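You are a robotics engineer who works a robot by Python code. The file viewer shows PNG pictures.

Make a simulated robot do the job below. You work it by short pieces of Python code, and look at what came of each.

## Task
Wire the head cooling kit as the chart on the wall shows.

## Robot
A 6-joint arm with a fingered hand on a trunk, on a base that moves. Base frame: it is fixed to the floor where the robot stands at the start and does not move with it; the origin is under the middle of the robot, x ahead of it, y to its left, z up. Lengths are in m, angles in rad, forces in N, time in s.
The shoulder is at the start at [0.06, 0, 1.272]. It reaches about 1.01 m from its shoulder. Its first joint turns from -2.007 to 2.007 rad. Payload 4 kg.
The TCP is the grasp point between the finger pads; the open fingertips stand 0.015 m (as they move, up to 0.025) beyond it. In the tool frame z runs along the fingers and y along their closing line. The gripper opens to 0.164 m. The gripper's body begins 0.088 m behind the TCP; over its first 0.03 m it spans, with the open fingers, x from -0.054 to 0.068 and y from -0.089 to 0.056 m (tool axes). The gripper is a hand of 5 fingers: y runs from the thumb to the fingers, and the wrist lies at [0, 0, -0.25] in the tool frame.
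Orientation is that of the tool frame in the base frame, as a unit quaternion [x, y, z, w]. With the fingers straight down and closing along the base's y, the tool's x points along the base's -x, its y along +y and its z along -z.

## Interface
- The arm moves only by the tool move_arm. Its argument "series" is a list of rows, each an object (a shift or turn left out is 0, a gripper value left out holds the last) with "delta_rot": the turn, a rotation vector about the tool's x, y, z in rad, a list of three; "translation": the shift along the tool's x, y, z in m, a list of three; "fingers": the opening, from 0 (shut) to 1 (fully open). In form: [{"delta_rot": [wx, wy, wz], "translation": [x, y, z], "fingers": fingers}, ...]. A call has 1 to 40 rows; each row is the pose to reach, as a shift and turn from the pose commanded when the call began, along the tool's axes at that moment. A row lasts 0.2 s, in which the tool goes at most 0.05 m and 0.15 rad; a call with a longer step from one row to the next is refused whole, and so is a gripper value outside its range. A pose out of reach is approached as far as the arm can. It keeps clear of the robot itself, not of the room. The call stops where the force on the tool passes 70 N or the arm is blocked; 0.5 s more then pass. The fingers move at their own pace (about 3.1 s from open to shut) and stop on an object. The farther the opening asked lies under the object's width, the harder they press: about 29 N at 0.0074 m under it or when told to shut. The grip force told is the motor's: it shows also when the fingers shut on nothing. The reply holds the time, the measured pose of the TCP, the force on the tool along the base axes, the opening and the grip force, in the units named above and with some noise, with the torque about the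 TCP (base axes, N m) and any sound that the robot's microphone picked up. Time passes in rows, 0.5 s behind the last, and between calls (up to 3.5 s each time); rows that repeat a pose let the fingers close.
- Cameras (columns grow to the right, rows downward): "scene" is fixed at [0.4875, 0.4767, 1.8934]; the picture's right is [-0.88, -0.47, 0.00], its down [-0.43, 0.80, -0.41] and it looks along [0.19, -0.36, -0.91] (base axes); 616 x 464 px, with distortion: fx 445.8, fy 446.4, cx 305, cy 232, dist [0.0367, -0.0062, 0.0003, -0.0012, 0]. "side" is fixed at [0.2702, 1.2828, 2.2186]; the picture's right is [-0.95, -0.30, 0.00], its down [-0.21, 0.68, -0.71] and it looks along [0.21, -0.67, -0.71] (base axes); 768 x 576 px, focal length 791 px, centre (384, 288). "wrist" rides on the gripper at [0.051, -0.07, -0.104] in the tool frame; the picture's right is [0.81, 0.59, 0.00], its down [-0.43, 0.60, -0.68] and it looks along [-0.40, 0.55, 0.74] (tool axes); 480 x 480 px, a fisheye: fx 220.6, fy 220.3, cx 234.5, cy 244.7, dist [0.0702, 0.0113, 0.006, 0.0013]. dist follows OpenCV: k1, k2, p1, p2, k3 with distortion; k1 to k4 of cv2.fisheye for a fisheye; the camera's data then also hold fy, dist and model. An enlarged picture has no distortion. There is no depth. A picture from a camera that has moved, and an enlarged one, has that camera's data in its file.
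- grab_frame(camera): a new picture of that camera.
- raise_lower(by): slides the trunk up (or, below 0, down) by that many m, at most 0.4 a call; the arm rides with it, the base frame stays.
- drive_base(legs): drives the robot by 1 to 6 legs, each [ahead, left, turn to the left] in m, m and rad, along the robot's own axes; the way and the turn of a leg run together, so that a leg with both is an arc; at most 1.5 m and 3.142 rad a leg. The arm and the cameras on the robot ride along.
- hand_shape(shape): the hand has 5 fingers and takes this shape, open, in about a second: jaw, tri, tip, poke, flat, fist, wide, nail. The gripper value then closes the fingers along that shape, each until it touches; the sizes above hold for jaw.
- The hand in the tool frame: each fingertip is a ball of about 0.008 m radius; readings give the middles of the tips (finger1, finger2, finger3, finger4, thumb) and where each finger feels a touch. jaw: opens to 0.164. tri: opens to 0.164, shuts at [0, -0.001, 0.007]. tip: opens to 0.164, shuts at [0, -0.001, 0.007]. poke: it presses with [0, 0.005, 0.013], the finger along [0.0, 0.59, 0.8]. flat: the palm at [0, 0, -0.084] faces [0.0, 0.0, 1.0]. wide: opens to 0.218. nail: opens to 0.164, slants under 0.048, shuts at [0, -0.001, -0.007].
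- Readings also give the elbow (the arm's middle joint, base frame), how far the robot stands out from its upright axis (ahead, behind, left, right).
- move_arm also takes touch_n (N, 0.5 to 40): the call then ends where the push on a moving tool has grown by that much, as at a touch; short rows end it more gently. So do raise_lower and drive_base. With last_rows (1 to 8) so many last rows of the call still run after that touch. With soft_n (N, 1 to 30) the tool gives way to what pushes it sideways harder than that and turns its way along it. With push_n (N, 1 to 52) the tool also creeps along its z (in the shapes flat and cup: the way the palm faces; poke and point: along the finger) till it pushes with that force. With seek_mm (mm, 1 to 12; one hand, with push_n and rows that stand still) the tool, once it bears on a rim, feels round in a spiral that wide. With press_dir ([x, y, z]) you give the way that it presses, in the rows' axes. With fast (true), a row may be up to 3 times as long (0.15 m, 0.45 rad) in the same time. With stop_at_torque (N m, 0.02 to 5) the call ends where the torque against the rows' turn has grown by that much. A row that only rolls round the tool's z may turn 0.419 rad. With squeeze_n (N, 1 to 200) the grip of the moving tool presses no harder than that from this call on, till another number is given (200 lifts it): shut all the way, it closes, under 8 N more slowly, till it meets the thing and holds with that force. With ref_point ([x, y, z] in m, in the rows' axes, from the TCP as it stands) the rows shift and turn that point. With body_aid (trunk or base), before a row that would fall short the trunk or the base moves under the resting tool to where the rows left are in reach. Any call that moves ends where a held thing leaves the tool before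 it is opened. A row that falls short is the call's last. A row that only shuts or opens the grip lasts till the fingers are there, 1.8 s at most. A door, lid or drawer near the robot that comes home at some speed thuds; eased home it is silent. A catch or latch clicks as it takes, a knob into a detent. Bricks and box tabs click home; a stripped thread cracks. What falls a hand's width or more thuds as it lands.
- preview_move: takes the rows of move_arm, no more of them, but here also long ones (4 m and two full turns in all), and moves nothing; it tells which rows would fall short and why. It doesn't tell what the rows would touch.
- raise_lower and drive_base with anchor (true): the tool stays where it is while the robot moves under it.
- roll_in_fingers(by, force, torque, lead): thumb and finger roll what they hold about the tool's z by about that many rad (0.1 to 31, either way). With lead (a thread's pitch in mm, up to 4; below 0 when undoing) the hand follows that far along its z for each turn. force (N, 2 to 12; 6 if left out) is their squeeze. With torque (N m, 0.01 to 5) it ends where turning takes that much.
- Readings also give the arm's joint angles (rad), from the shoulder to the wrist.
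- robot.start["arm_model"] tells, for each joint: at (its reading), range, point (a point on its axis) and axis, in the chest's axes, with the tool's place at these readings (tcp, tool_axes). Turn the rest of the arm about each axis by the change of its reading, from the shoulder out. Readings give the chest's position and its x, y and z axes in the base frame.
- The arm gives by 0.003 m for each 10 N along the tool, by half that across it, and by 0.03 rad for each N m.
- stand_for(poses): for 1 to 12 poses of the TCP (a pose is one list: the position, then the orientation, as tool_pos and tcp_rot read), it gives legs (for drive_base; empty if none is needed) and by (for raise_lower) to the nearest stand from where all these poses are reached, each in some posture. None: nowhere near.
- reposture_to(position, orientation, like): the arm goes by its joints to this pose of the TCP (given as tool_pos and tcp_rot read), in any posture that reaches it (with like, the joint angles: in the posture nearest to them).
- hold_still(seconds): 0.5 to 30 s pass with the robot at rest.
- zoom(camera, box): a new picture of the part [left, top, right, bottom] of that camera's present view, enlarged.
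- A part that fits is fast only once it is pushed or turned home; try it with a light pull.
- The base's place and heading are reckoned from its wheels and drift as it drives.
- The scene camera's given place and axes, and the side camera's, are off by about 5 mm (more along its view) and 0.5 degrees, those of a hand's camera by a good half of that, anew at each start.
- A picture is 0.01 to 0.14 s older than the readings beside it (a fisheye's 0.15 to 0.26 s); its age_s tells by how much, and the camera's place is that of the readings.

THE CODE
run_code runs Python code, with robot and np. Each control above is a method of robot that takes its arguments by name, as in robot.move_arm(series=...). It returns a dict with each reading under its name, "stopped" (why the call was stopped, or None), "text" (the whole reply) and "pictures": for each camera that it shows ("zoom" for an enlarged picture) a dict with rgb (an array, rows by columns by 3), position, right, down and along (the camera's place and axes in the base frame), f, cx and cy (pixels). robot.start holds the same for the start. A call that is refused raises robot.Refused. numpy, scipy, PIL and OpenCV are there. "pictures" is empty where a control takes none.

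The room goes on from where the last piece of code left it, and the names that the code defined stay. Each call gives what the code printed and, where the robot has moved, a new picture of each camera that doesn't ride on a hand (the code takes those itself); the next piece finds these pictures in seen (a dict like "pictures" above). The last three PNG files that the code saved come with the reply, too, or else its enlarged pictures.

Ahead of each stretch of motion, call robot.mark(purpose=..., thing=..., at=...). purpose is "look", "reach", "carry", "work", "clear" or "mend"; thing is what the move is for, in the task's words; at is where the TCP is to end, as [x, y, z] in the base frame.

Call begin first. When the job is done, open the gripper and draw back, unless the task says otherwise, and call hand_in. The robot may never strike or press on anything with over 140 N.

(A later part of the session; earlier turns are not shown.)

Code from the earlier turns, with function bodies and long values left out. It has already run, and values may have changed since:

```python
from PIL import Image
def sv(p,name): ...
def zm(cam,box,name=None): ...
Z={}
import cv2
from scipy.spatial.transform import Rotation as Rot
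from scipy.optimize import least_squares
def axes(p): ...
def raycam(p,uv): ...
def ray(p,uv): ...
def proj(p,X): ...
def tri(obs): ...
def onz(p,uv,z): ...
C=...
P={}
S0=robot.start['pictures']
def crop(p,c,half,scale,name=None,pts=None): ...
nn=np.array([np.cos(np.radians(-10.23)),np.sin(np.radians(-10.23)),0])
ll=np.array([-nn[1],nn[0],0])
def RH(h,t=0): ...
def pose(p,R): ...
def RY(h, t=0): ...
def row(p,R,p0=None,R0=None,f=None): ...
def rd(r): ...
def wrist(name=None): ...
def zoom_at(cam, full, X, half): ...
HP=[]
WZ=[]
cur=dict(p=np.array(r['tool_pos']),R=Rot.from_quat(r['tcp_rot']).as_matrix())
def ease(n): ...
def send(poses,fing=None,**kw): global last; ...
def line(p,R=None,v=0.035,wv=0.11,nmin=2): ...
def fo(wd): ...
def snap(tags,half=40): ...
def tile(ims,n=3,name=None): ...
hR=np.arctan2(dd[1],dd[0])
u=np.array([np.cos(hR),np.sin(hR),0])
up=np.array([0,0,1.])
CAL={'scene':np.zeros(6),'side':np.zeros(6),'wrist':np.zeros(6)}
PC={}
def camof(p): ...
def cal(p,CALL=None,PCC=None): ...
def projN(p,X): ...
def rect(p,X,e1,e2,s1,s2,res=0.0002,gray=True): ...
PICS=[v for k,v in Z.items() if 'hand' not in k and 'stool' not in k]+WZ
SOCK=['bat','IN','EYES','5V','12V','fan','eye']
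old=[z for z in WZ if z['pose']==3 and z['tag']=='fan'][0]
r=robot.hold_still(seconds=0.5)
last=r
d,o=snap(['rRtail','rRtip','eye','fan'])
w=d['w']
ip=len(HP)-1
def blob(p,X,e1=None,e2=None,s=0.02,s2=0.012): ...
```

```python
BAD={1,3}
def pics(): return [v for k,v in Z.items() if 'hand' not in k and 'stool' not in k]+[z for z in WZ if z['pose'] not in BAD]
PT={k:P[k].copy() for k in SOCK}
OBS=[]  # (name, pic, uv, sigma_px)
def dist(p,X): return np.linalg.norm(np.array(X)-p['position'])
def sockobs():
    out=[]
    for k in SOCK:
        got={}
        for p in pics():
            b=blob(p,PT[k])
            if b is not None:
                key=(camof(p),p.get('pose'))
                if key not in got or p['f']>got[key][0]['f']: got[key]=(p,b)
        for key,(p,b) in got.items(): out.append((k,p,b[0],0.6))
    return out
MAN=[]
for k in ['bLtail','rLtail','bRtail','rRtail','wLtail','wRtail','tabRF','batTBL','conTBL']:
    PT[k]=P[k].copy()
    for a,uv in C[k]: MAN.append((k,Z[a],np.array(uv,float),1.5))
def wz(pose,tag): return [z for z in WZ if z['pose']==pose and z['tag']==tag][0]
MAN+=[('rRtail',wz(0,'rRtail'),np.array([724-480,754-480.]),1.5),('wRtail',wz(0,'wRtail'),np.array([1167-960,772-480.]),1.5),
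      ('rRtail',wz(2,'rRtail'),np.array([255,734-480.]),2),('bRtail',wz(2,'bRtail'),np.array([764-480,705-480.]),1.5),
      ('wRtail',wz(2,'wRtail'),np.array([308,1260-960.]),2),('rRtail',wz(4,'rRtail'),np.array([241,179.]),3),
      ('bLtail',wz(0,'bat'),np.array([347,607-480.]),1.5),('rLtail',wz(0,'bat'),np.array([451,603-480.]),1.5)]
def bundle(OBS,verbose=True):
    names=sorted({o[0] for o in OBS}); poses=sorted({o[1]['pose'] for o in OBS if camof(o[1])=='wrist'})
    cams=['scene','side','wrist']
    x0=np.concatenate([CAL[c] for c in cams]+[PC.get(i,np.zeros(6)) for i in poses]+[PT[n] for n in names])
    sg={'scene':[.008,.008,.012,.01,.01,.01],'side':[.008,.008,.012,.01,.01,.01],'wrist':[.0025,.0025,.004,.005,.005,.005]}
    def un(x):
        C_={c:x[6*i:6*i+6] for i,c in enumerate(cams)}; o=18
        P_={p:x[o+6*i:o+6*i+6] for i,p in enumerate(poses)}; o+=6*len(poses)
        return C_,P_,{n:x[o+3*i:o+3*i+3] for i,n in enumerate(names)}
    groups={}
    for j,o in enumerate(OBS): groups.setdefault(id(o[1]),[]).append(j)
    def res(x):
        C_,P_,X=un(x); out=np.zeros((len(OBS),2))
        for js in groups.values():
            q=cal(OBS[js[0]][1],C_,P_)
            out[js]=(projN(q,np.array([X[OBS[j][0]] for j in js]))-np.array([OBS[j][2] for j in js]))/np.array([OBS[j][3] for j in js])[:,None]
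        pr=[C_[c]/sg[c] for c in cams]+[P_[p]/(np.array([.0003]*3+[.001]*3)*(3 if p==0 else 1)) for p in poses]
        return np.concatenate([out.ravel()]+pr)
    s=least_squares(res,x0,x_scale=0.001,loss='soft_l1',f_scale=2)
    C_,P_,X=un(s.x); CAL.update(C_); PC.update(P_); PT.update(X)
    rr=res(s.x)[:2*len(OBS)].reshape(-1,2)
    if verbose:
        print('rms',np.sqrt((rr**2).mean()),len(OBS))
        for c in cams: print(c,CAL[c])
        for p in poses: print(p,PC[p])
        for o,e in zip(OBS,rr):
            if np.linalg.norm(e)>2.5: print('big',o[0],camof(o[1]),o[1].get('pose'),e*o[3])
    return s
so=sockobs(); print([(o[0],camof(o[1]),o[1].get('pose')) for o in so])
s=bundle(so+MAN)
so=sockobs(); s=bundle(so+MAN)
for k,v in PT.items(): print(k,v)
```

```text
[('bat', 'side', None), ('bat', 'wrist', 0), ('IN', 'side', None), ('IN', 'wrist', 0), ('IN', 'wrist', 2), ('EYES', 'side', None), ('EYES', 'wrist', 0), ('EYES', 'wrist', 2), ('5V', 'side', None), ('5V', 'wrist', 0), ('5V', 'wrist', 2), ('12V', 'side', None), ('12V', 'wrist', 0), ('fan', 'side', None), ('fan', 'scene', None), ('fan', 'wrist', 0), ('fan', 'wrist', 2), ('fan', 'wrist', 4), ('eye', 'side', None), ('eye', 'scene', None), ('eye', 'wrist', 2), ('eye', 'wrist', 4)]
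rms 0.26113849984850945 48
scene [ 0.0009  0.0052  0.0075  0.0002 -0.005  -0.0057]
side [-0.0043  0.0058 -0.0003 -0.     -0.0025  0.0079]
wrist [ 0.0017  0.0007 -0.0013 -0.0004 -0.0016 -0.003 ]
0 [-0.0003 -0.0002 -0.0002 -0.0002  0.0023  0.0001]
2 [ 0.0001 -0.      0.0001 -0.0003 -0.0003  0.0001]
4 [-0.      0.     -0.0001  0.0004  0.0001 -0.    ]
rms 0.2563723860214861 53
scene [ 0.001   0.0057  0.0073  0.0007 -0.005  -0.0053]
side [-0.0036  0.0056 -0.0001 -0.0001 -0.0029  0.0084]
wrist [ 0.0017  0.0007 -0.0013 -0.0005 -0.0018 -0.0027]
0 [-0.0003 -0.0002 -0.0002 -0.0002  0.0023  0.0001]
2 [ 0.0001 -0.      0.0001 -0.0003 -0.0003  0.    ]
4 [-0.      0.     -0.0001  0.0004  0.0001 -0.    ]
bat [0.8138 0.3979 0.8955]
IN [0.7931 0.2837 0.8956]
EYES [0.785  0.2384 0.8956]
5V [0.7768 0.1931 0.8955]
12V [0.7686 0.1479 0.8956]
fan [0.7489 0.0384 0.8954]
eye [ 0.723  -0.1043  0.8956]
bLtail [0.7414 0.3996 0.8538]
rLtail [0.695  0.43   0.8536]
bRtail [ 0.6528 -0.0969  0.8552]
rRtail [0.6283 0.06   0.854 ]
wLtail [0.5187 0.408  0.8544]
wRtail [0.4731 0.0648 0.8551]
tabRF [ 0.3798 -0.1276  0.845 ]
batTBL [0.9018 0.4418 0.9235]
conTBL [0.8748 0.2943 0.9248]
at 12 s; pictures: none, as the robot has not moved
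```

```python
from scipy.spatial import ConvexHull
from scipy.ndimage import map_coordinates, gaussian_filter
DIM={'red':dict(L=0.028,W=0.013,H=0.012,pin=0.0095,pr=0.00275),'blue':dict(L=0.028,W=0.013,H=0.012,pin=0.014,pr=0.00175),'white':dict(L=0.028,W=0.013,H=0.012,pin=0.0066,pw=0.0083,ph=0.0025)}
_s=np.random.RandomState(0).normal(size=(150,3)); _s/=np.linalg.norm(_s,axis=1)[:,None]
_i=np.arange(200)+.5; _ph=np.arccos(1-2*_i/200); _th=np.pi*(1+5**.5)*_i
SPH=np.column_stack([np.cos(_th)*np.sin(_ph),np.sin(_th)*np.sin(_ph),np.cos(_ph)])
_a=np.linspace(0,2*np.pi,32,endpoint=False)
def ring(a,r): return np.column_stack([np.full(32,a),r*np.cos(_a),r*np.sin(_a)])
def parts(col,D=None):
    D=DIM[col] if D is None else D; rr=0.0018
    cs=np.array([[a,b,c] for a in (-rr,-D['L']+rr) for b in (-D['W']/2+rr,D['W']/2-rr) for c in (-D['H']/2+rr,D['H']/2-rr)])
    body=(cs[:,None]+rr*SPH[None]).reshape(-1,3)
    tail=np.vstack([ring(-D['L'],D.get('t0',0.0038)),ring(-D['L']-D.get('tl',0.010),D.get('t1',0.0025))])
    if col=='white':
        pin=np.array([[a,b*D['pw']/2,c*D['ph']/2] for a in (0,D['pin']) for b in(-1,1) for c in(-1,1)])
    else:
        pin=np.vstack([ring(0,D['pr']),ring(D['pin']-0.5*D['pr'],D['pr']),ring(D['pin'],0.55*D['pr'])])
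    return [body,tail,pin]
def PR(h,pitch=0,roll=0): return Rot.from_euler('ZYX',[h,-pitch,roll]).as_matrix()
def chan(p,col):
    key='_ch'+col
    if key not in p:
        I=gaussian_filter(p['rgb'].astype(float),(0.8,0.8,0)); S=I.sum(2)+12
        if col=='red': c=(I[...,0]-I[...,1])/S*4
        elif col=='blue': c=(I[...,2]-I[...,0])/S*2.5
        elif col=='white': c=(I[...,2]-I[...,0])/S*6
        elif col=='lum': c=np.log(S)
        p[key]=c
    return p[key]
def contour(q,col,X,R,D=None,step=3,which=(0,1,2)):
    ps=parts(col,D); hs=[]
    for pt in ps:
        uv=projN(q,X+pt@R.T); h=ConvexHull(uv); hs.append((uv,h))
    out=[]
    for k in which:
        uv,h=hs[k]; v=h.vertices; a=uv[v]; b=np.roll(a,-1,0); ln=np.linalg.norm(b-a,axis=1); cum=np.r_[0,np.cumsum(ln)]
        for s in np.arange(0,cum[-1],step):
            i=min(np.searchsorted(cum,s,'right')-1,len(v)-1); t=(s-cum[i])/ln[i]; u=a[i]+t*(b[i]-a[i]); e=(b[i]-a[i])/ln[i]; n=np.array([e[1],-e[0]])
            if any((hs[j][1].equations[:,:2]@u+hs[j][1].equations[:,2]).max()<2.0 for j in range(3) if j!=k): continue
            out.append((k,v[i],v[(i+1)%len(v)],t,u,n))
    return out
def teal(p):
    if '_teal' not in p:
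        I=gaussian_filter(p['rgb'].astype(float),(1,1,0)); m=(I[...,1]>I[...,0]*1.15+3)&(I[...,2]<I[...,1]*1.2)
        p['_teal']=cv2.dilate(m.astype(np.uint8),np.ones((5,5),np.uint8)).astype(float)
    return p['_teal']
def fitplug(col,views,X,R,free='xyzh',dims=(),rng=(0.002,0.001,0.0006,0.0005),which=(0,1),prior=None,verbose=True):
    D=dict(DIM[col]); X=np.array(X,float); qs=[cal(p) for p in views]
    for rg in rng:
        M=[]
        for p,q in zip(views,qs):
            sc=q['f']/((X-q['position'])@q['along']); rp=max(3,rg*sc); H,W=p['rgb'].shape[:2]; ss=np.arange(-rp,rp+.01,.25); m=[]
            for k,i,j,t,u,n in contour(q,col,X,R,D,which=which):
                pts=u+ss[:,None]*n
                if pts.min()<2 or pts[:,0].max()>W-3 or pts[:,1].max()>H-3: continue
                ch=chan(p,col if k<2 else 'white')
                g=map_coordinates(ch,[pts[:,1],pts[:,0]],order=1); gr=-(g[8:]-g[:-8]); 
                if len(gr)<3: continue
                b=np.argmax(gr*np.exp(-0.5*(ss[4:-4]/rp)**2))
                if gr[b]<0.12 or b==0 or b==len(gr)-1: continue
                e=pts[b+4]
                if teal(p)[int(e[1]),int(e[0])]>0: continue
                m.append((k,i,j,t,e,n))
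            M.append((m,sc))
        def un(x):
            dX=np.zeros(3); dr=np.zeros(3); D2=dict(D)
            for f,v in zip(free,x):
                if f in 'xyz': dX['xyz'.index(f)]=v
                else: dr['rph'.index(f)]=v*50
            for f,v in zip(dims,x[len(free):]): D2[f]=D.get(f,{'t0':.0038,'t1':.0025,'tl':.010}.get(f))+v
            return X+dX,R@Rot.from_rotvec(dr).as_matrix(),D2
        def res(x):
            X2,R2,D2=un(x); ps=parts(col,D2); out=[]
            for (m,sc),q in zip(M,qs):
                if not m: continue
                G=np.array([ps[k][i]*(1-t)+ps[k][j]*t for k,i,j,t,e,n in m])
                uv=projN(q,X2+G@R2.T); out.append(((uv-np.array([a[4] for a in m]))*np.array([a[5] for a in m])).sum(1))
            out.append(x*300)
            if prior is not None: out.append(prior(X2,R2))
            return np.concatenate(out)
        s=least_squares(res,np.zeros(len(free)+len(dims)),x_scale=1e-3,loss='cauchy',f_scale=1.0,diff_step=None)
        X,R,D=un(s.x)
    e=Rot.from_matrix(R).as_euler('ZYX')
    if verbose: print(col,'X',X,'h,pitch,roll',np.round(np.degrees([e[0],-e[1],e[2]]),2),'n',[len(m) for m,_ in M],'med',round(np.median(abs(s.fun)),2),{k:round(D[k],5) for k in dims})
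    return X,R,D
def overlay(p,col,X,R,D=None,half=None,size=480,extra=()):
    q=cal(p); c=projN(q,X+R@[-0.012,0,0]); sc=q['f']/((X-q['position'])@q['along'])
    half=int(0.032*sc) if half is None else half
    x0=int(c[0]-half); y0=int(c[1]-half); k=size/(2*half)
    A=np.array(Image.fromarray(p['rgb']).crop((x0,y0,x0+2*half,y0+2*half)).resize((size,size),Image.BICUBIC))
    A=(255*(A/255.)**0.75).astype(np.uint8)
    for _,_,_,_,u,n in contour(q,col,X,R,D,step=5/k):
        cv2.circle(A,(int((u[0]-x0+.5)*k),int((u[1]-y0+.5)*k)),1,(0,255,0),-1)
    for Y in extra:
        u=projN(q,Y); cv2.drawMarker(A,(int((u[0]-x0+.5)*k),int((u[1]-y0+.5)*k)),(255,255,0),cv2.MARKER_CROSS,10,1)
    return A
vs=[wz(0,'rRtail'),wz(2,'rRtail'),wz(4,'rRtail'),Z['side_p2'],Z['sc_p2']]
X,R,D=fitplug('red',vs,PT['rRtail']+0.038*u,PR(hR),free='xyzhpr',dims=('L','W','H','t0','t1','tl'),rng=(0.002,0.002,0.001,0.0006,0.0005))
tile([overlay(p,'red',X,R,D) for p in vs],3,'a.png');
```

```text
red X [0.6218 0.0228 0.8528] h,pitch,roll [-99.76  -1.41   2.13] n [77, 139, 149, 64, 67] med 0.25 {'L': np.float64(0.02737), 'W': np.float64(0.0136), 'H': np.float64(0.01143), 't0': np.float64(0.00388), 't1': np.float64(0.00269), 'tl': np.float64(0.01029)}
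at 12 s; pictures: a.png
```

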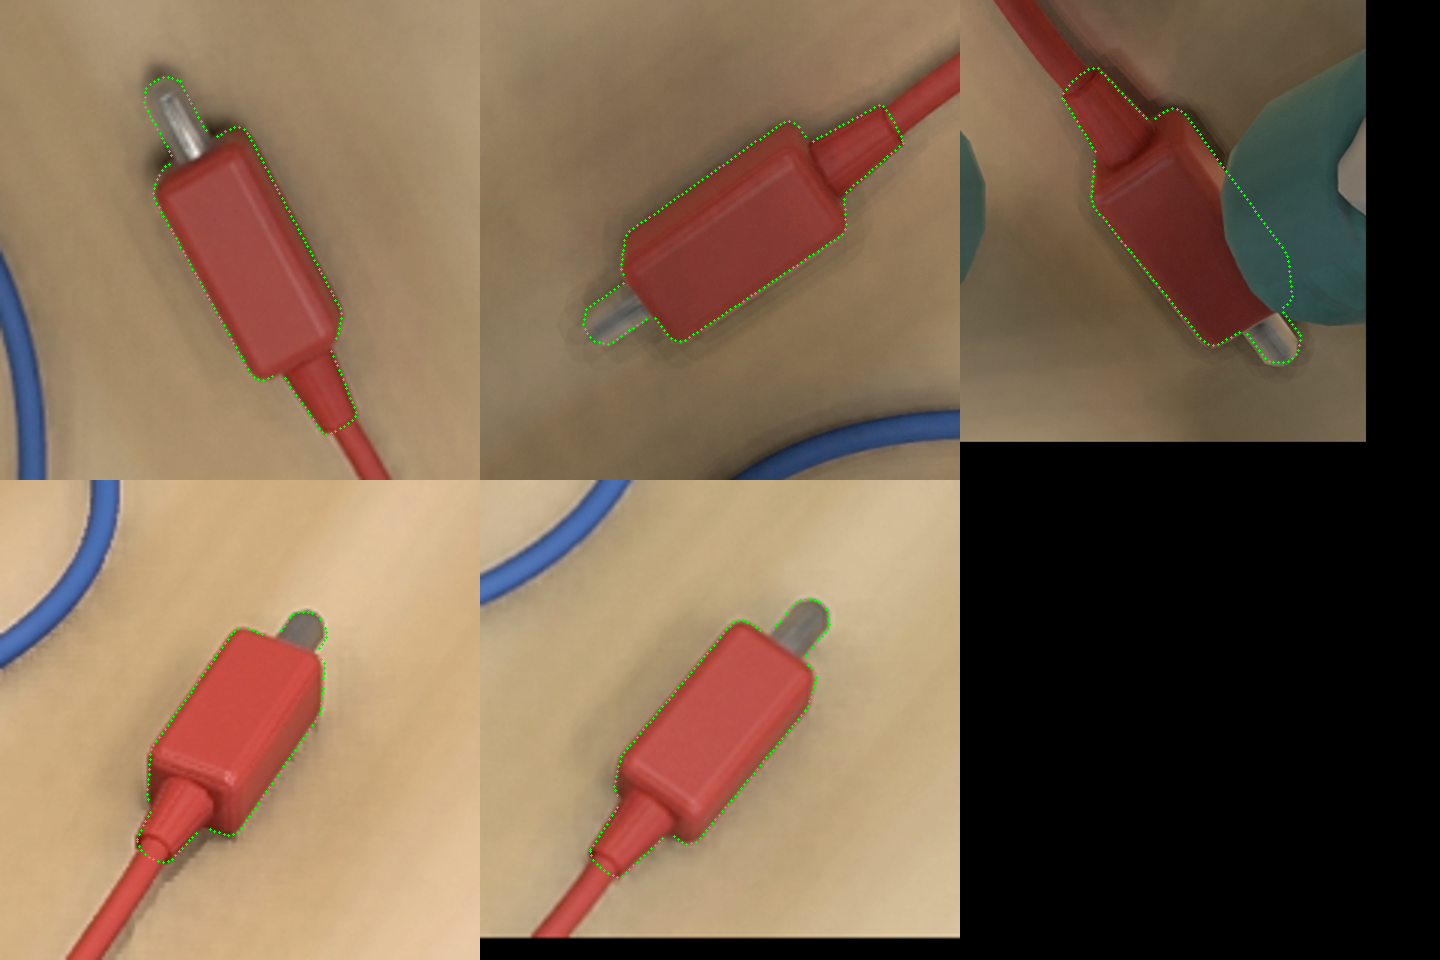

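```python
DIM['red'].update(L=0.0272,W=0.0135,H=0.0114,t0=0.0038,t1=0.0026,tl=0.0103)
XrR,RrR,_=fitplug('red',vs,X,PR(hR),free='xyzh')
CAMT=np.array([0.051,-0.07,-0.104])
def toolpose(h):
    return h['rd']['p'],h['rd']['R']
def toT(h,X): p,R=toolpose(h); return (np.array(X)-p)@R
def toW(h,x): p,R=toolpose(h); return p+np.array(x)@R.T
for hi,feat in [(4,{'th_k':((285,362),-90,1),'th_d':((383,370),-90,1),'f1_k':((627,368),-18,-1),'f1_d':((553,345),-18,-1)}),(2,{'th_k':((219,327),-90,1),'th_d':((260,242),-90,1),'f1_k':((716,320),-18,-1),'f1_d':((697,216),-18,-1)})]:
    h=HP[hi]; w=dict(h['w']); w['pose']=hi; q=cal(w); p,R=toolpose(h)
    for k,(uv,az,sgn) in feat.items():
        o,d=ray(q,(uv[0]/2-.25,uv[1]/2-.25)); o=toT(h,o); d=d@R
        er=np.array([np.cos(np.radians(az)),np.sin(np.radians(az)),0]); et=np.array([-er[1],er[0],0])
        t=(sgn*0.008-o@et)/(d@et); Y=o+t*d; print(hi,k,'r,z',round(Y@er,4),round(Y[2],4))
    print(np.hypot(h['rd']['tips'][:,0],h['rd']['tips'][:,1]))
def drawtips(p,h,size=None):
    q=cal(p); A=p['rgb'].copy()
    k=1 if size is None else size/A.shape[1]
    if size: A=np.array(Image.fromarray(A).resize((size,int(A.shape[0]*k)),Image.BICUBIC))
    for t in h['rd']['tips']:
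        uv=projN(q,toW(h,t+0.008*SPH)); hv=ConvexHull(uv).vertices
        for x in uv[hv]: cv2.circle(A,(int((x[0]+.5)*k),int((x[1]+.5)*k)),1,(255,255,0),-1)
    return A
h=HP[4]; w=h['w']; w['pose']=4
zt=zoom_at('wrist',w,toW(h,[0,0,0.005]),70); zt['pose']=4
zs=zoom_at('side',S0['side'],toW(h,[0,0,-0.02]),64)
tile([drawtips(zt,h,800),drawtips(zs,h,1066)],2,'a.png');
```

```text
red X [0.6218 0.0231 0.8534] h,pitch,roll [-99.87  -0.     0.  ] n [79, 136, 139, 63, 67] med 0.25 {}
4 th_k r,z 0.0619 -0.0365
4 th_d r,z 0.0425 -0.0102
4 f1_k r,z 0.0602 -0.0363
4 f1_d r,z 0.048 -0.0054
[0.0315 0.0318 0.032  0.0332 0.0312]
2 th_k r,z 0.074 -0.0436
2 th_d r,z 0.0821 -0.0125
2 f1_k r,z 0.0755 -0.0438
2 f1_d r,z 0.0896 -0.0133
[0.0916 0.0895 0.0885 0.0918 0.0885]
at 12 s; pictures: none, as the robot has not moved
```

View /workdir/runs/start0/a.png

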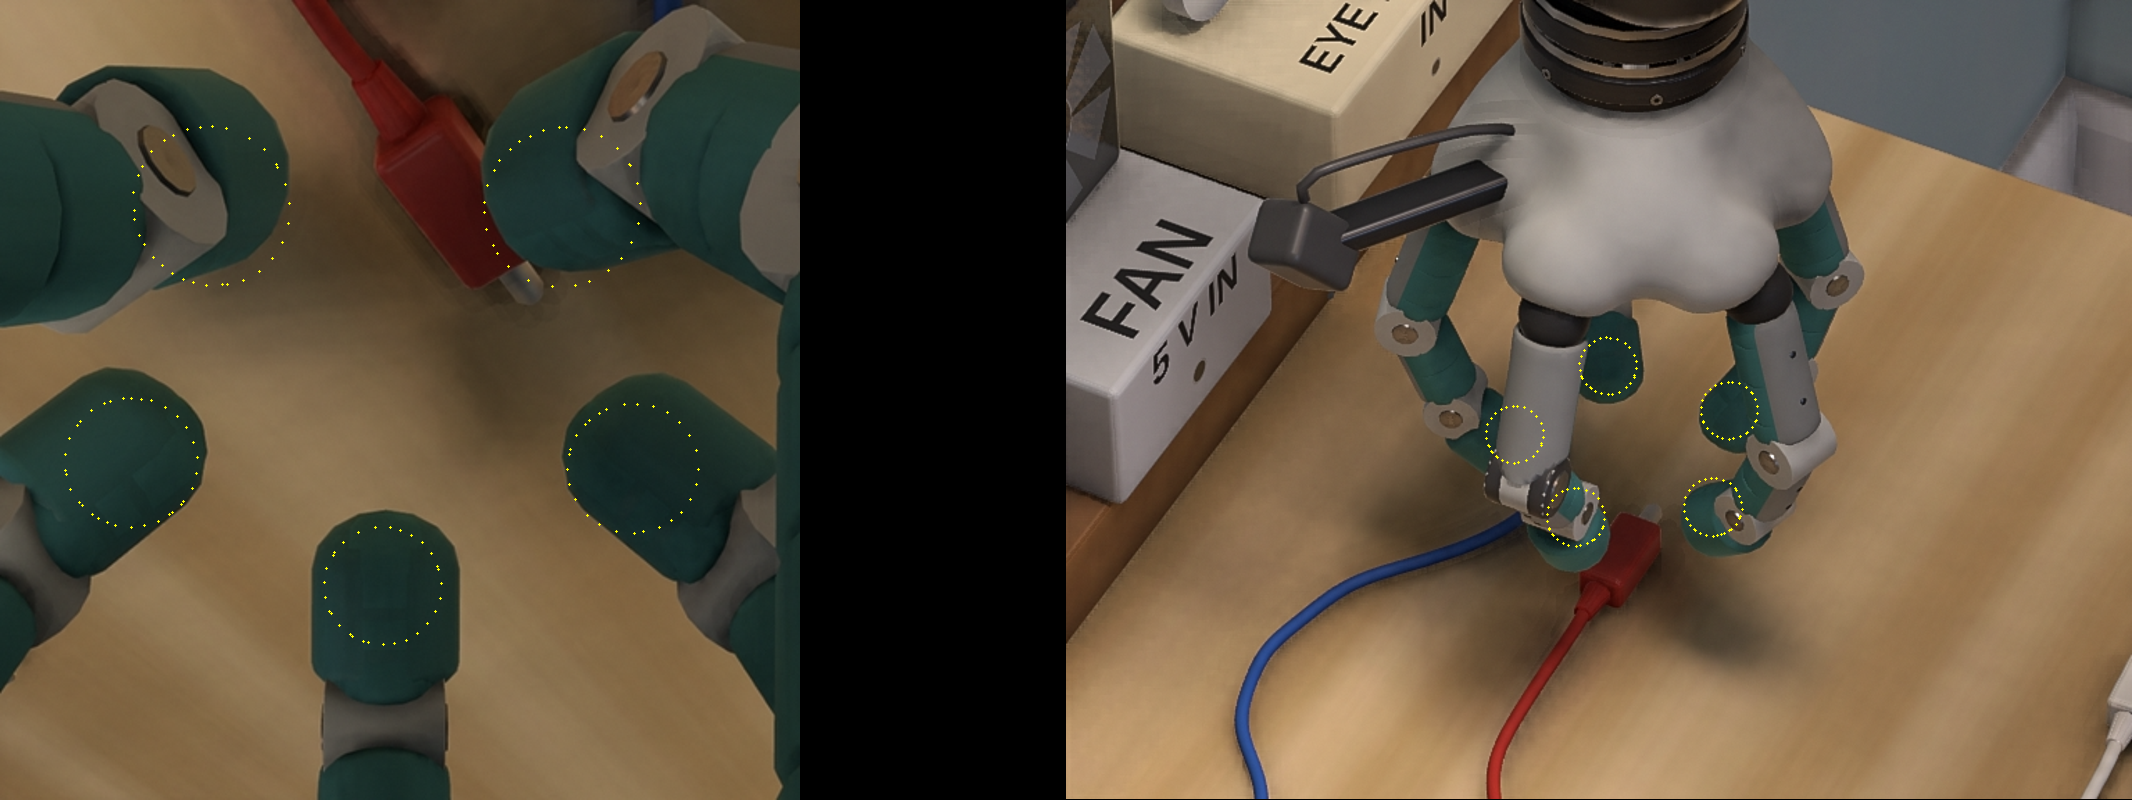

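```python
ZT=0.8477
def topview(p,X,h,s=0.07,z=None,res=0.0002):
    f=np.array([np.cos(h),np.sin(h),0]); l=np.array([-f[1],f[0],0]); X=np.array([X[0],X[1],ZT+0.002 if z is None else z])
    im,ok=rect(cal(p),X,-l,-f,s,s,res,gray=False); im[~ok]=0
    def px(Y): d=np.array(Y)-X; return (int(round((-(d@l)+s)/res)),int(round((-(d@f)+s)/res)))
    return im,px
def tipsat(r): return np.array([[r*np.cos(a),r*np.sin(a),0.006] for a in np.radians([-18,54,126,198,270])])
def foot(p,Xp,h,c,hh,rs=(0.0315,0.02)):
    im,px=topview(p,c,h)
    for r_,colr in zip(rs,[(255,255,0),(0,255,255)]):
        for t in tipsat(r_): cv2.circle(im,px(c+RY(hh)@t),40,colr,1)
    return im
hR=np.radians(-99.87); u=np.array([np.cos(hR),np.sin(hR),0])
c=XrR-0.0423*u
tile([foot(p,XrR,hR,c,hR) for p in [wz(0,'rRtail'),Z['sc_p2']]],2,'a.png');
```

```text
at 12 s; pictures: a.png
```

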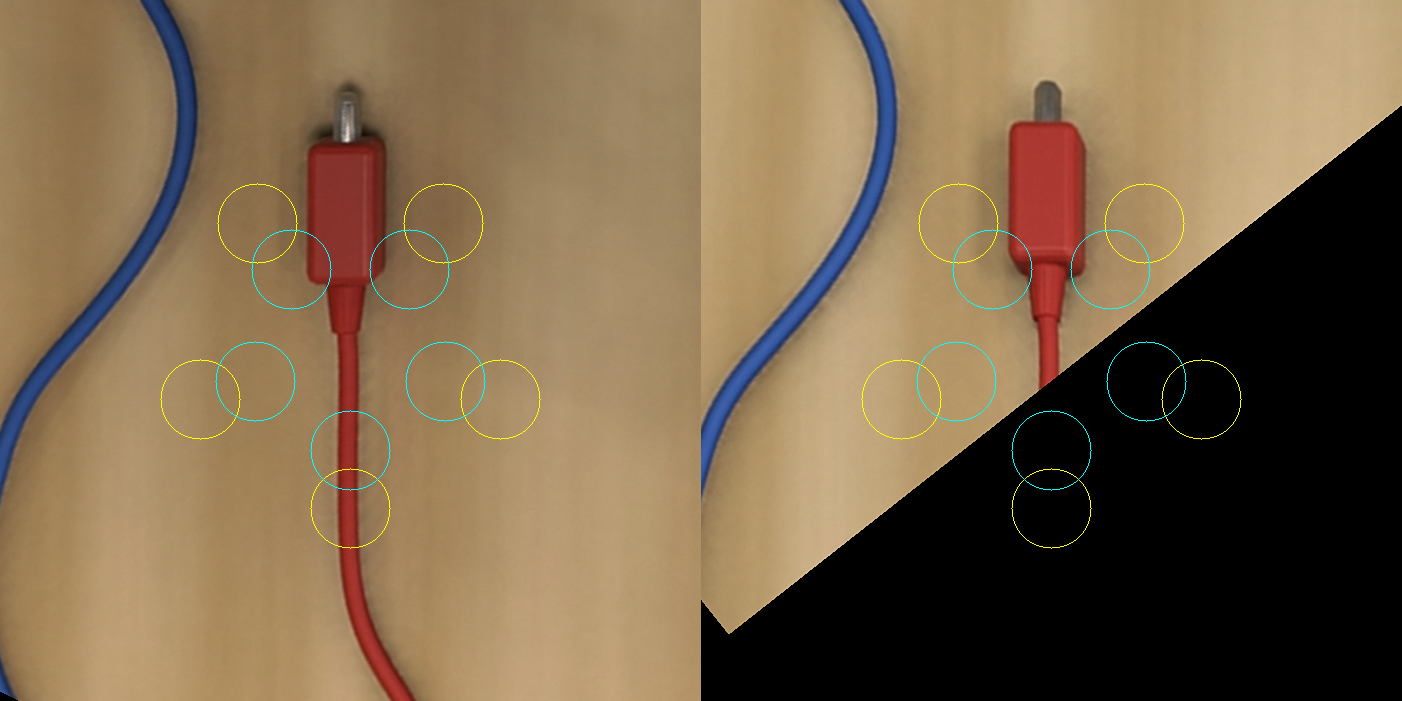

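```python
def meas(): return np.array(last['tool_pos']),Rot.from_quat(last['tcp_rot']).as_matrix()
def brief(r,tips=True):
    R=Rot.from_quat(r['tcp_rot']).as_matrix()
    print('t',r['time_s'],'stop',r['stopped'],'p',r['tool_pos'],'h',round(np.degrees(np.arctan2(R[1,1],R[0,1])),2),'tilt',round(np.degrees(np.arcsin(R[2,1])),2),'roll',round(np.degrees(np.arcsin(R[2,0])),2),'F',r['force'],'T',r['torque'],'w',r['width'],'ff',r['finger_force'])
    if tips: print('  tips',r['fingertips'])
    for l in r['text'].split('\n'):
        if l.split(':')[0] not in ('time_s','tool_pos','tcp_rot','force','torque','width','finger_force','shape','fingertips','joint angles','elbow','trunk travel left (down, up)','robot x, y, heading','stands out','chest position','chest axes',"joints allow a turn about the tool's z of"): print('  ',l)
def U(h): return np.array([np.cos(h),np.sin(h),0])
YP=0.0203   # tool y of the two front tips at first touch
AB=-0.0215  # where on the plug they touch (from its front face)
pin_pt=XrR+AB*u
hs=hR+np.radians(10)
err=meas()[0]-cur['p']; print(err)
tgt=pin_pt-YP*U(hs)-err*[1,1,0]; tgt[2]=0.872
robot.mark(purpose='reach',thing='plug of the red lead',at=[tgt[0],tgt[1],0.862])
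ps=line(tgt,RY(hs),v=0.012)
r=send(ps); brief(r)
ps=[(tgt-[0,0,0.001*i],RY(hs)) for i in range(1,15)]
r=send(ps,touch_n=2.5); brief(r)
d,o=snap([]); zt=zoom_at('wrist',d['w'],toW(d,[0,0.005,0.005]),70); zt['pose']=len(HP)-1; zs=zoom_at('side',S0['side'],toW(d,[0,0,-0.02]),64)
tile([drawtips(zt,d,800),drawtips(zs,d,1066)],2,'a.png');
```

```text
[-0.0011 -0.0011  0.0014]
t 13.1 stop None p [0.6259, 0.0652, 0.8728] h -89.77 tilt -0.11 roll 0.11 F [0.5, 0.2, 0.3] T [-0.03, 0.0, -0.02] w 0.0491 ff 0.0
  tips [[0.0298, -0.0102, 0.0053], [0.0185, 0.0259, 0.0054], [-0.0188, 0.0263, 0.0062], [-0.0315, -0.0106, 0.0061], [0.0005, -0.0312, 0.0057]]
t 15.6 stop stopped in row 10: the force on the tool changed by as much as was asked; the commanded pose now lies on the row's line, as far along as the tool got p [0.6258, 0.0643, 0.8662] h -89.89 tilt -0.11 roll 0.11 F [0.3, -1.0, 1.1] T [-0.04, -0.02, -0.04] w 0.0489 ff 0.0
  tips [[0.0298, -0.0102, 0.0053], [0.0185, 0.0259, 0.0054], [-0.0188, 0.0263, 0.0062], [-0.0315, -0.0106, 0.0061], [0.0005, -0.0312, 0.0057]]
   stopped in row 10: the force on the tool changed by as much as was asked; the commanded pose now lies on the row's line, as far along as the tool got
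at 16 s; pictures: scene, side
```

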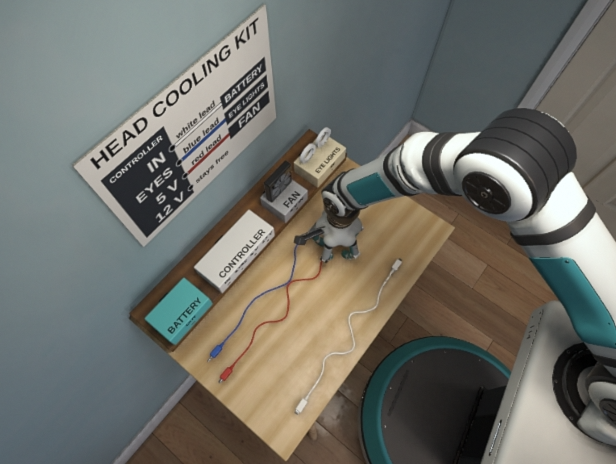

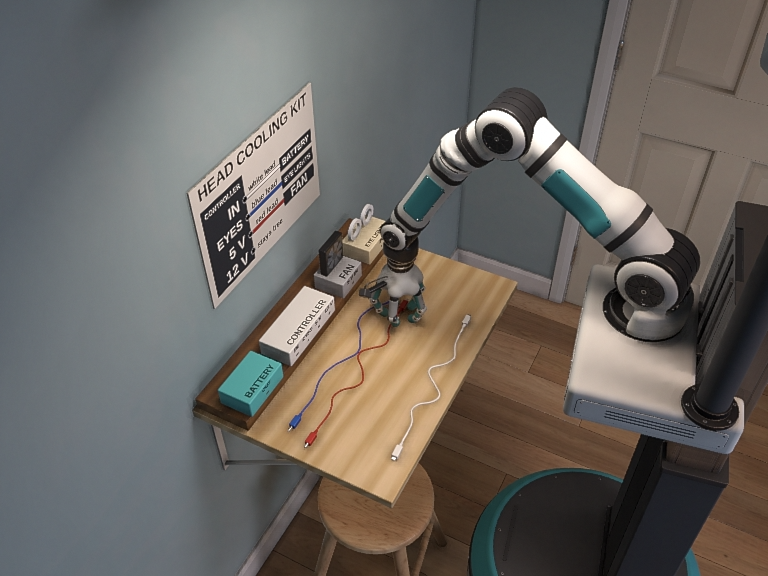

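```python
tile([zt['rgb'],zs['rgb']],2,'b.png')
A=Image.open('a.png'); A.resize((A.width*3//4,A.height*3//4)).save('c.png')
zc=zoom_at('scene',S0['scene'],toW(d,[0,0,0.0]),52)
Image.fromarray(zc['rgb']).save('d.png')
print(last['text'])
```

```text
time_s: 15.6
tool_pos: [0.6258, 0.0643, 0.8662]
tcp_rot: [1.0, 0.001, 0.001, -0.001]
force: [0.3, -1.0, 1.1]
torque: [-0.04, -0.02, -0.04]
width: 0.0489
finger_force: 0.0
shape: jaw
fingertips: [[0.0298, -0.0102, 0.0053], [0.0185, 0.0259, 0.0054], [-0.0188, 0.0263, 0.0062], [-0.0315, -0.0106, 0.0061], [0.0005, -0.0312, 0.0057]]
joint angles: [0.278, 0.909, 0.0, 1.756, 0.003, 0.475, 1.285]
elbow: [0.4099, 0.1262, 1.4581]
joints allow a turn about the tool's z of: [1.745, -4.189]
trunk travel left (down, up): [-0.8, 0.19]
robot x, y, heading: [0.0614, 0.2078, -0.003]
stands out: [0.638, 0.331, 0.308, 0.308]
chest position: [0.0637, 0.2089, 1.2714]
chest axes: [[1.0, -0.0025, -0.0018], [0.0025, 1.0, -0.0002], [0.0018, 0.0002, 1.0]]
stopped in row 10: the force on the tool changed by as much as was asked; the commanded pose now lies on the row's line, as far along as the tool got
at 16 s; pictures: b.png, c.png, d.png
```

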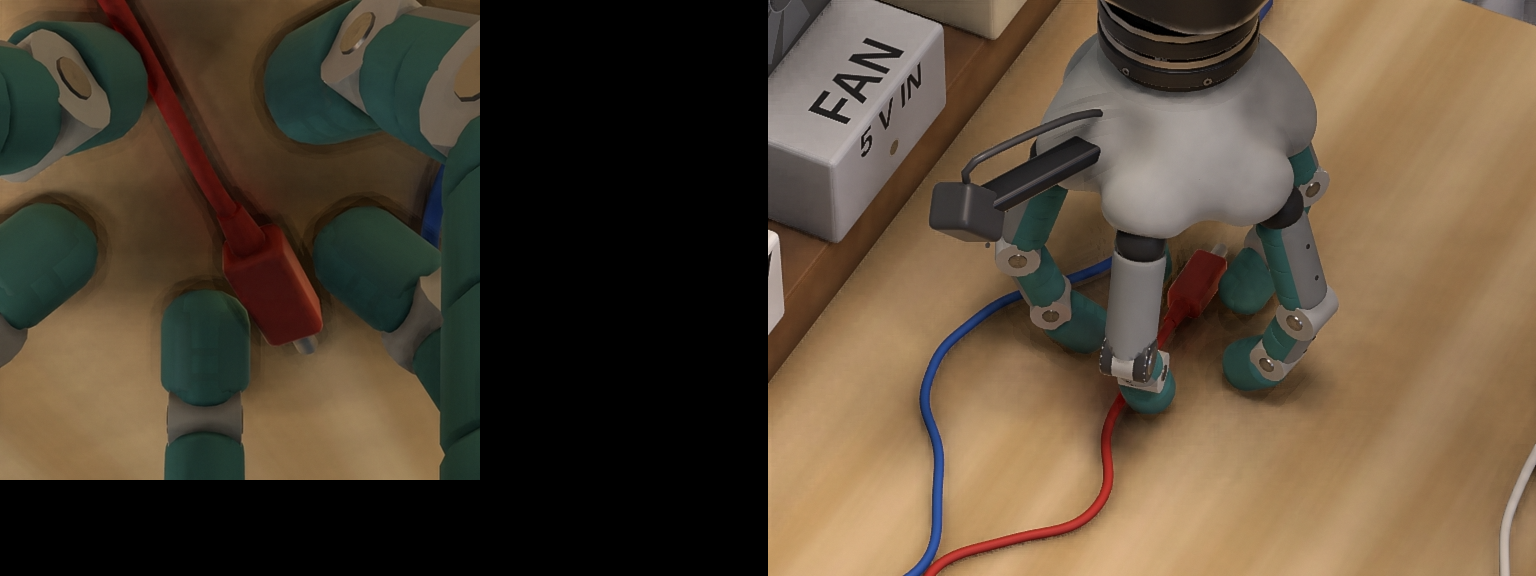

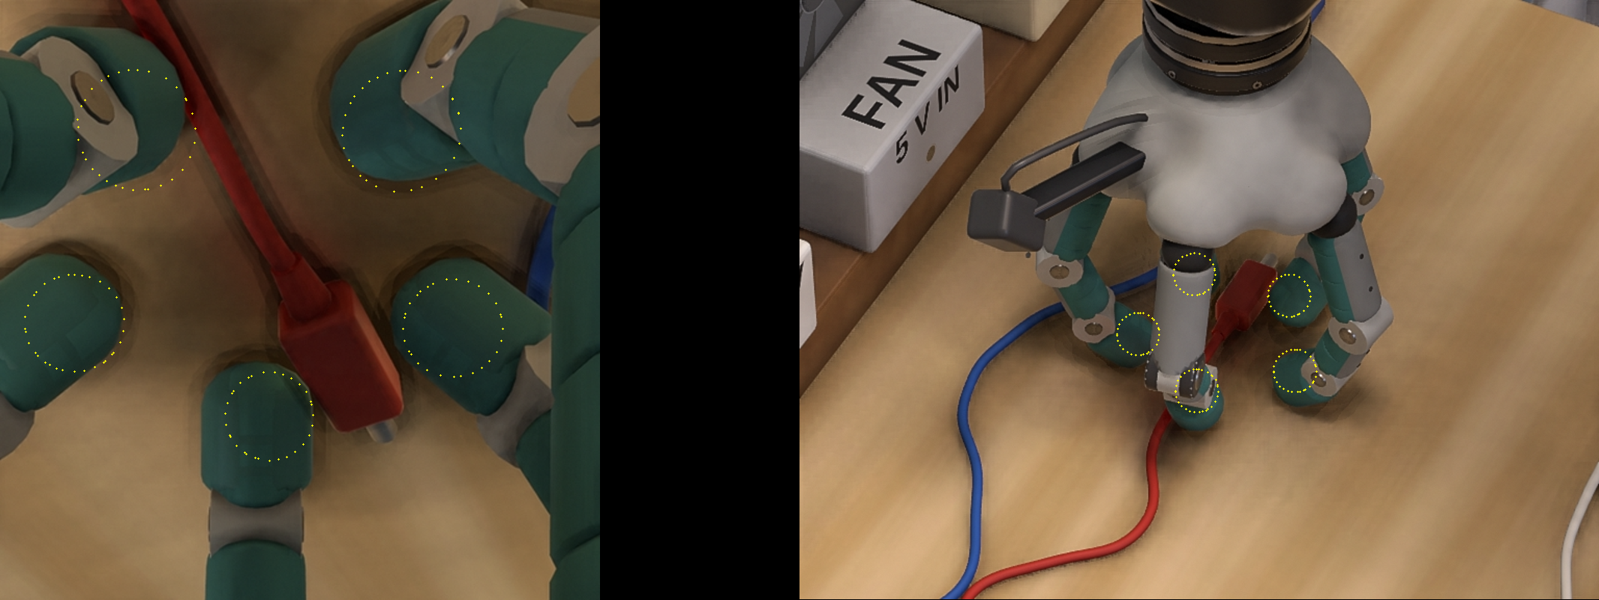

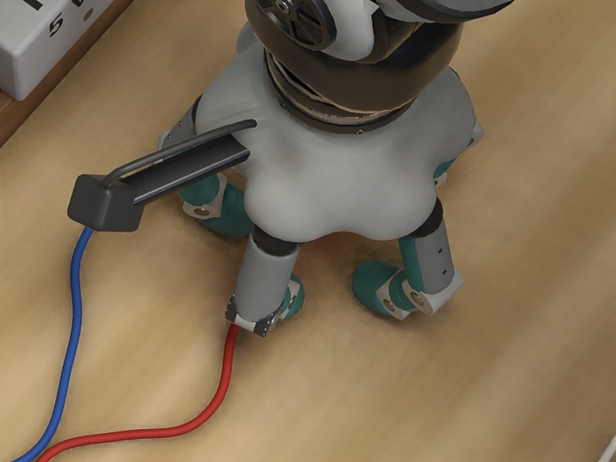

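```python
def tipmodel(E,ax,Rr,cr,Ln=0.014):
    ax=ax/np.linalg.norm(ax); e1=np.cross(ax,[0,0,1.]); e1/=np.linalg.norm(e1); e2=np.cross(ax,e1)
    pts=[]
    for ph in np.linspace(0,np.pi/2,7):
        pts.append(E-ax*(cr-cr*np.sin(ph))+(Rr-cr+cr*np.cos(ph))*(np.cos(_a)[:,None]*e1+np.sin(_a)[:,None]*e2))
    pts.append(E-ax*Ln+Rr*(np.cos(_a)[:,None]*e1+np.sin(_a)[:,None]*e2))
    return np.vstack(pts)
def tealch(p):
    if '_tc' not in p:
        I=gaussian_filter(p['rgb'].astype(float),(0.8,0.8,0)); p['_tc']=(I[...,1]-I[...,0])/(I.sum(2)+12)*3
    return p['_tc']
AZ=np.radians([-18,54,126,198,270])
def fittips(h,views,idx=(0,1,2,3,4),Rr=0.0093,cr=0.006,sl=np.radians(44),fitshape=True):
    qs=[cal(p) for p in views]; tips=h['rd']['tips']
    def mdl(i,x,sh):
        er=np.array([np.cos(AZ[i]),np.sin(AZ[i]),0]); ax=-er*np.sin(sh[2])+np.array([0,0,np.cos(sh[2])])
        return tipmodel(tips[i]+x+0.008*ax,ax,sh[0],sh[1])
    x=np.zeros((5,3)); x[:,2]=0.001; sh=np.array([Rr,cr,sl])
    for rg in (0.003,0.002,0.001,0.0007):
        M=[]
        for p,q in zip(views,qs):
            H,W=p['rgb'].shape[:2]
            for i in idx:
                G=toW(h,mdl(i,x[i],sh)); uv=projN(q,G); v=ConvexHull(uv).vertices; sc=q['f']/((G[0]-q['position'])@q['along']); rp=max(3,rg*sc); ss=np.arange(-rp,rp,.25)
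                for a,b in zip(v,np.roll(v,-1)):
                    if a>=224 and b>=224: continue
                    e=uv[b]-uv[a]; L=np.linalg.norm(e); n=np.array([e[1],-e[0]])/L
                    for t in np.arange(0.5,max(1,L/3))/max(1,L/3):
                        pts=uv[a]+t*e+ss[:,None]*n
                        if pts.min()<2 or pts[:,0].max()>W-3 or pts[:,1].max()>H-3: continue
                        g=map_coordinates(tealch(p),[pts[:,1],pts[:,0]],order=1); gr=g[:-8]-g[8:]; k=np.argmax(gr)
                        if gr[k]>0.25 and 0<k<len(gr)-1 and g[-1]<-0.1: M.append((q,i,a,b,t,pts[k+4],n))
        def res(y):
            xx=y[:15].reshape(5,3); s2=y[15:]*[1,1,50] if fitshape else sh; Gs={i:toW(h,mdl(i,xx[i],s2)) for i in idx}
            return np.r_[[(projN(q,Gs[i][a]*(1-t)+Gs[i][b]*t)-e)@n for q,i,a,b,t,e,n in M],y[:15]*200,(y[15:]-sh/[1,1,50])*200]
        s=least_squares(res,np.r_[x.ravel(),sh/[1,1,50]],x_scale=1e-3,loss='cauchy'); x=s.x[:15].reshape(5,3)
        if fitshape: sh=s.x[15:]*[1,1,50]
    print('shape',sh[:2],np.degrees(sh[2]),'med',np.median(abs(s.fun)))
    out={}
    for i in idx:
        G=mdl(i,x[i],sh); out[i]=G; print(i,'n',sum(m[1]==i for m in M),'offset',x[i],'centre',tips[i]+x[i],'lowest tool z',round(G[:,2].max(),4),'world z',round(toW(h,G)[:,2].min(),4))
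    return out
def drawhull(p,h,Gs,size=700):
    q=cal(p); k=size/p['rgb'].shape[0]; A=np.array(Image.fromarray(p['rgb']).resize((int(p['rgb'].shape[1]*k),size),Image.BICUBIC))
    for G in Gs.values():
        uv=projN(q,toW(h,G)); cv2.polylines(A,[((uv[ConvexHull(uv).vertices]+.5)*k).astype(np.int32)],True,(255,255,0),1)
    return A
Gs=fittips(d,[zt,zs,zc])
tile([drawhull(zt,d,Gs),drawhull(zs,d,Gs)],2,'e.png');
Xn,Rn,_=fitplug('red',[zt,zs],XrR,RrR,free='xyzh'); print('plug in tool',toT(d,Xn))
```

```text
shape [0.0102 0.0087] 48.423044959139396 med 0.43654368534093224
0 n 89 offset [ 0.0011 -0.0017  0.0031] centre [ 0.0309 -0.0119  0.0084] lowest tool z 0.0177 world z 0.8485
1 n 80 offset [ 0.     -0.0012  0.0024] centre [0.0185 0.0247 0.0078] lowest tool z 0.0171 world z 0.8491
2 n 112 offset [-0.0019 -0.001   0.003 ] centre [-0.0207  0.0253  0.0092] lowest tool z 0.0185 world z 0.8476
3 n 101 offset [-0.0015 -0.0015  0.0029] centre [-0.033  -0.0121  0.009 ] lowest tool z 0.0183 world z 0.8478
4 n 93 offset [-0.0012 -0.0037  0.0022] centre [-0.0007 -0.0349  0.0079] lowest tool z 0.0173 world z 0.849
red X [0.6214 0.0248 0.8551] h,pitch,roll [-99.35  -0.     0.  ] n [116, 52] med 0.56 {}
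plug in tool [-0.0045  0.0395  0.011 ]
at 16 s; pictures: e.png
```

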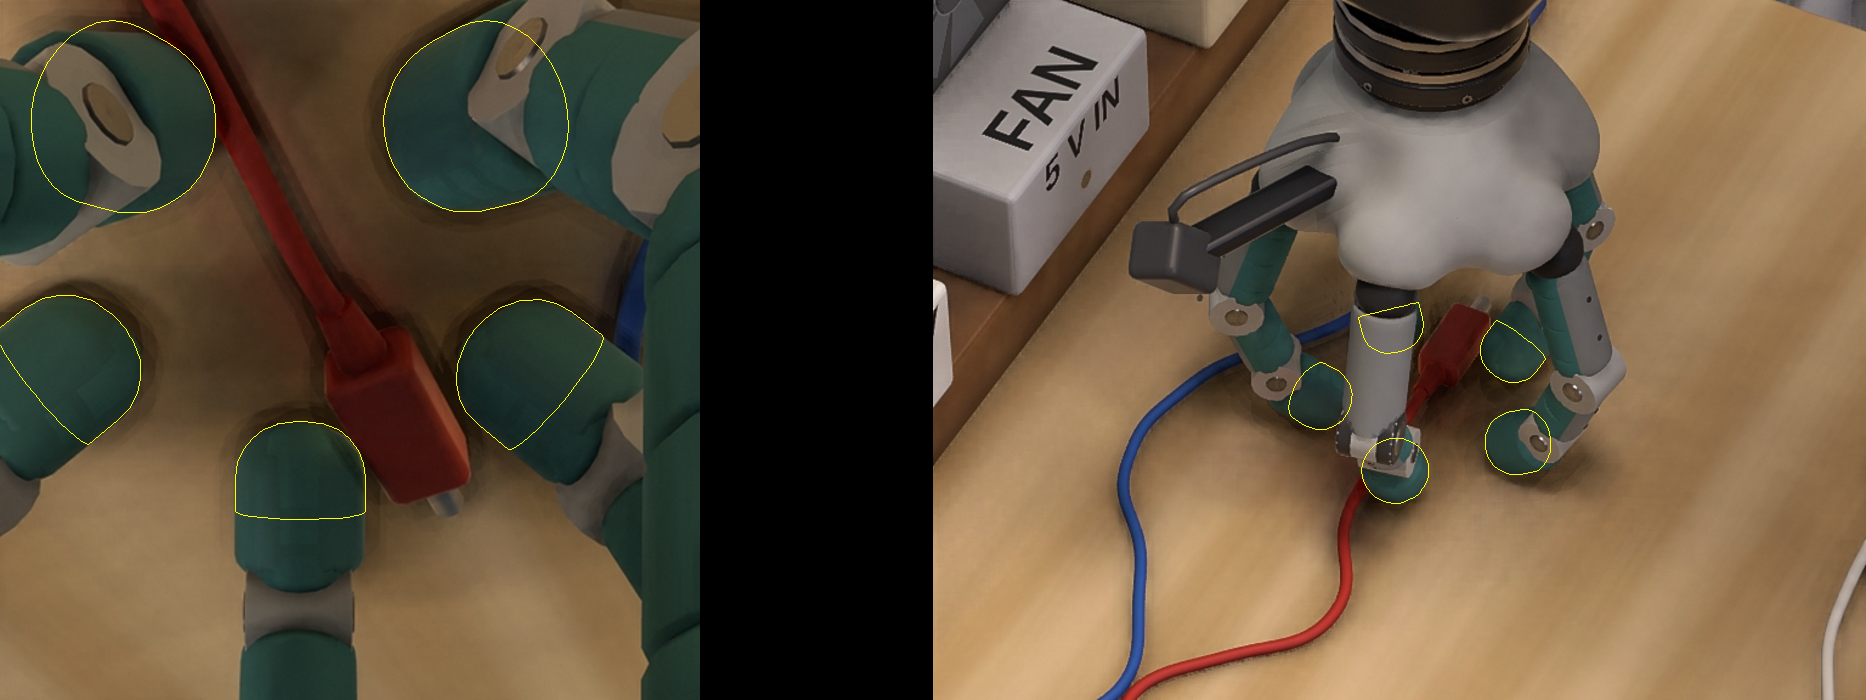

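```python
# after a touch stop the commanded pose lies on the row's line
cur['p']=np.array([tgt[0],tgt[1],0.8654]); cur['R']=RY(hs)
robot.mark(purpose='reach',thing='plug of the red lead',at=[0.629,0.064,0.8665])
piv=cur['p']+YP*U(hs)
ps=[]
for s in ease(4):
    hh=hs+(hR-hs)*s; ps.append((piv-YP*U(hh)+[0,0,0.0004],RY(hh)))
ps.append(ps[-1]); ps.append(ps[-1])
r=send(ps,fing=[fo(0.048)]*2+[fo(0.043)]*2+[fo(0.031)]*2); brief(r)
def look(name='a.png',side=True):
    d,o=snap([]); d['w']['pose']=len(HP)-1
    zt=zoom_at('wrist',d['w'],toW(d,[0,0.022,0.008]),52); zt['pose']=len(HP)-1
    zs=zoom_at('side',S0['side'],toW(d,[0,0.025,-0.005]),64)
    d['zt']=zt; d['zs']=zs
    big=np.array(Image.fromarray(zt['rgb']).resize((768,768),Image.BICUBIC)); big=(255*(big/255.)**0.75).astype(np.uint8)
    tile([big,zs['rgb']],2,name)
    return d
d=look()
```

```text
t 17.9 stop None p [0.6285, 0.0633, 0.8661] h -99.64 tilt 0.12 roll -0.1 F [0.0, 0.4, 3.5] T [-0.02, 0.02, 0.01] w 0.0315 ff 0.1
  tips [[0.0232, -0.0082, 0.0061], [0.0141, 0.0202, 0.0072], [-0.0154, 0.0201, 0.0068], [-0.0216, -0.0066, 0.0057], [-0.0006, -0.0245, 0.0072]]
   mean force: [0.04, 0.16, 1.07]
   touch: [-, [0.0092, 0.0209, 0.0121], [-0.0124, 0.0198, 0.0143], -, [0.0008, -0.0273, 0.0164]]
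at 18 s; pictures: scene, side, a.png
```

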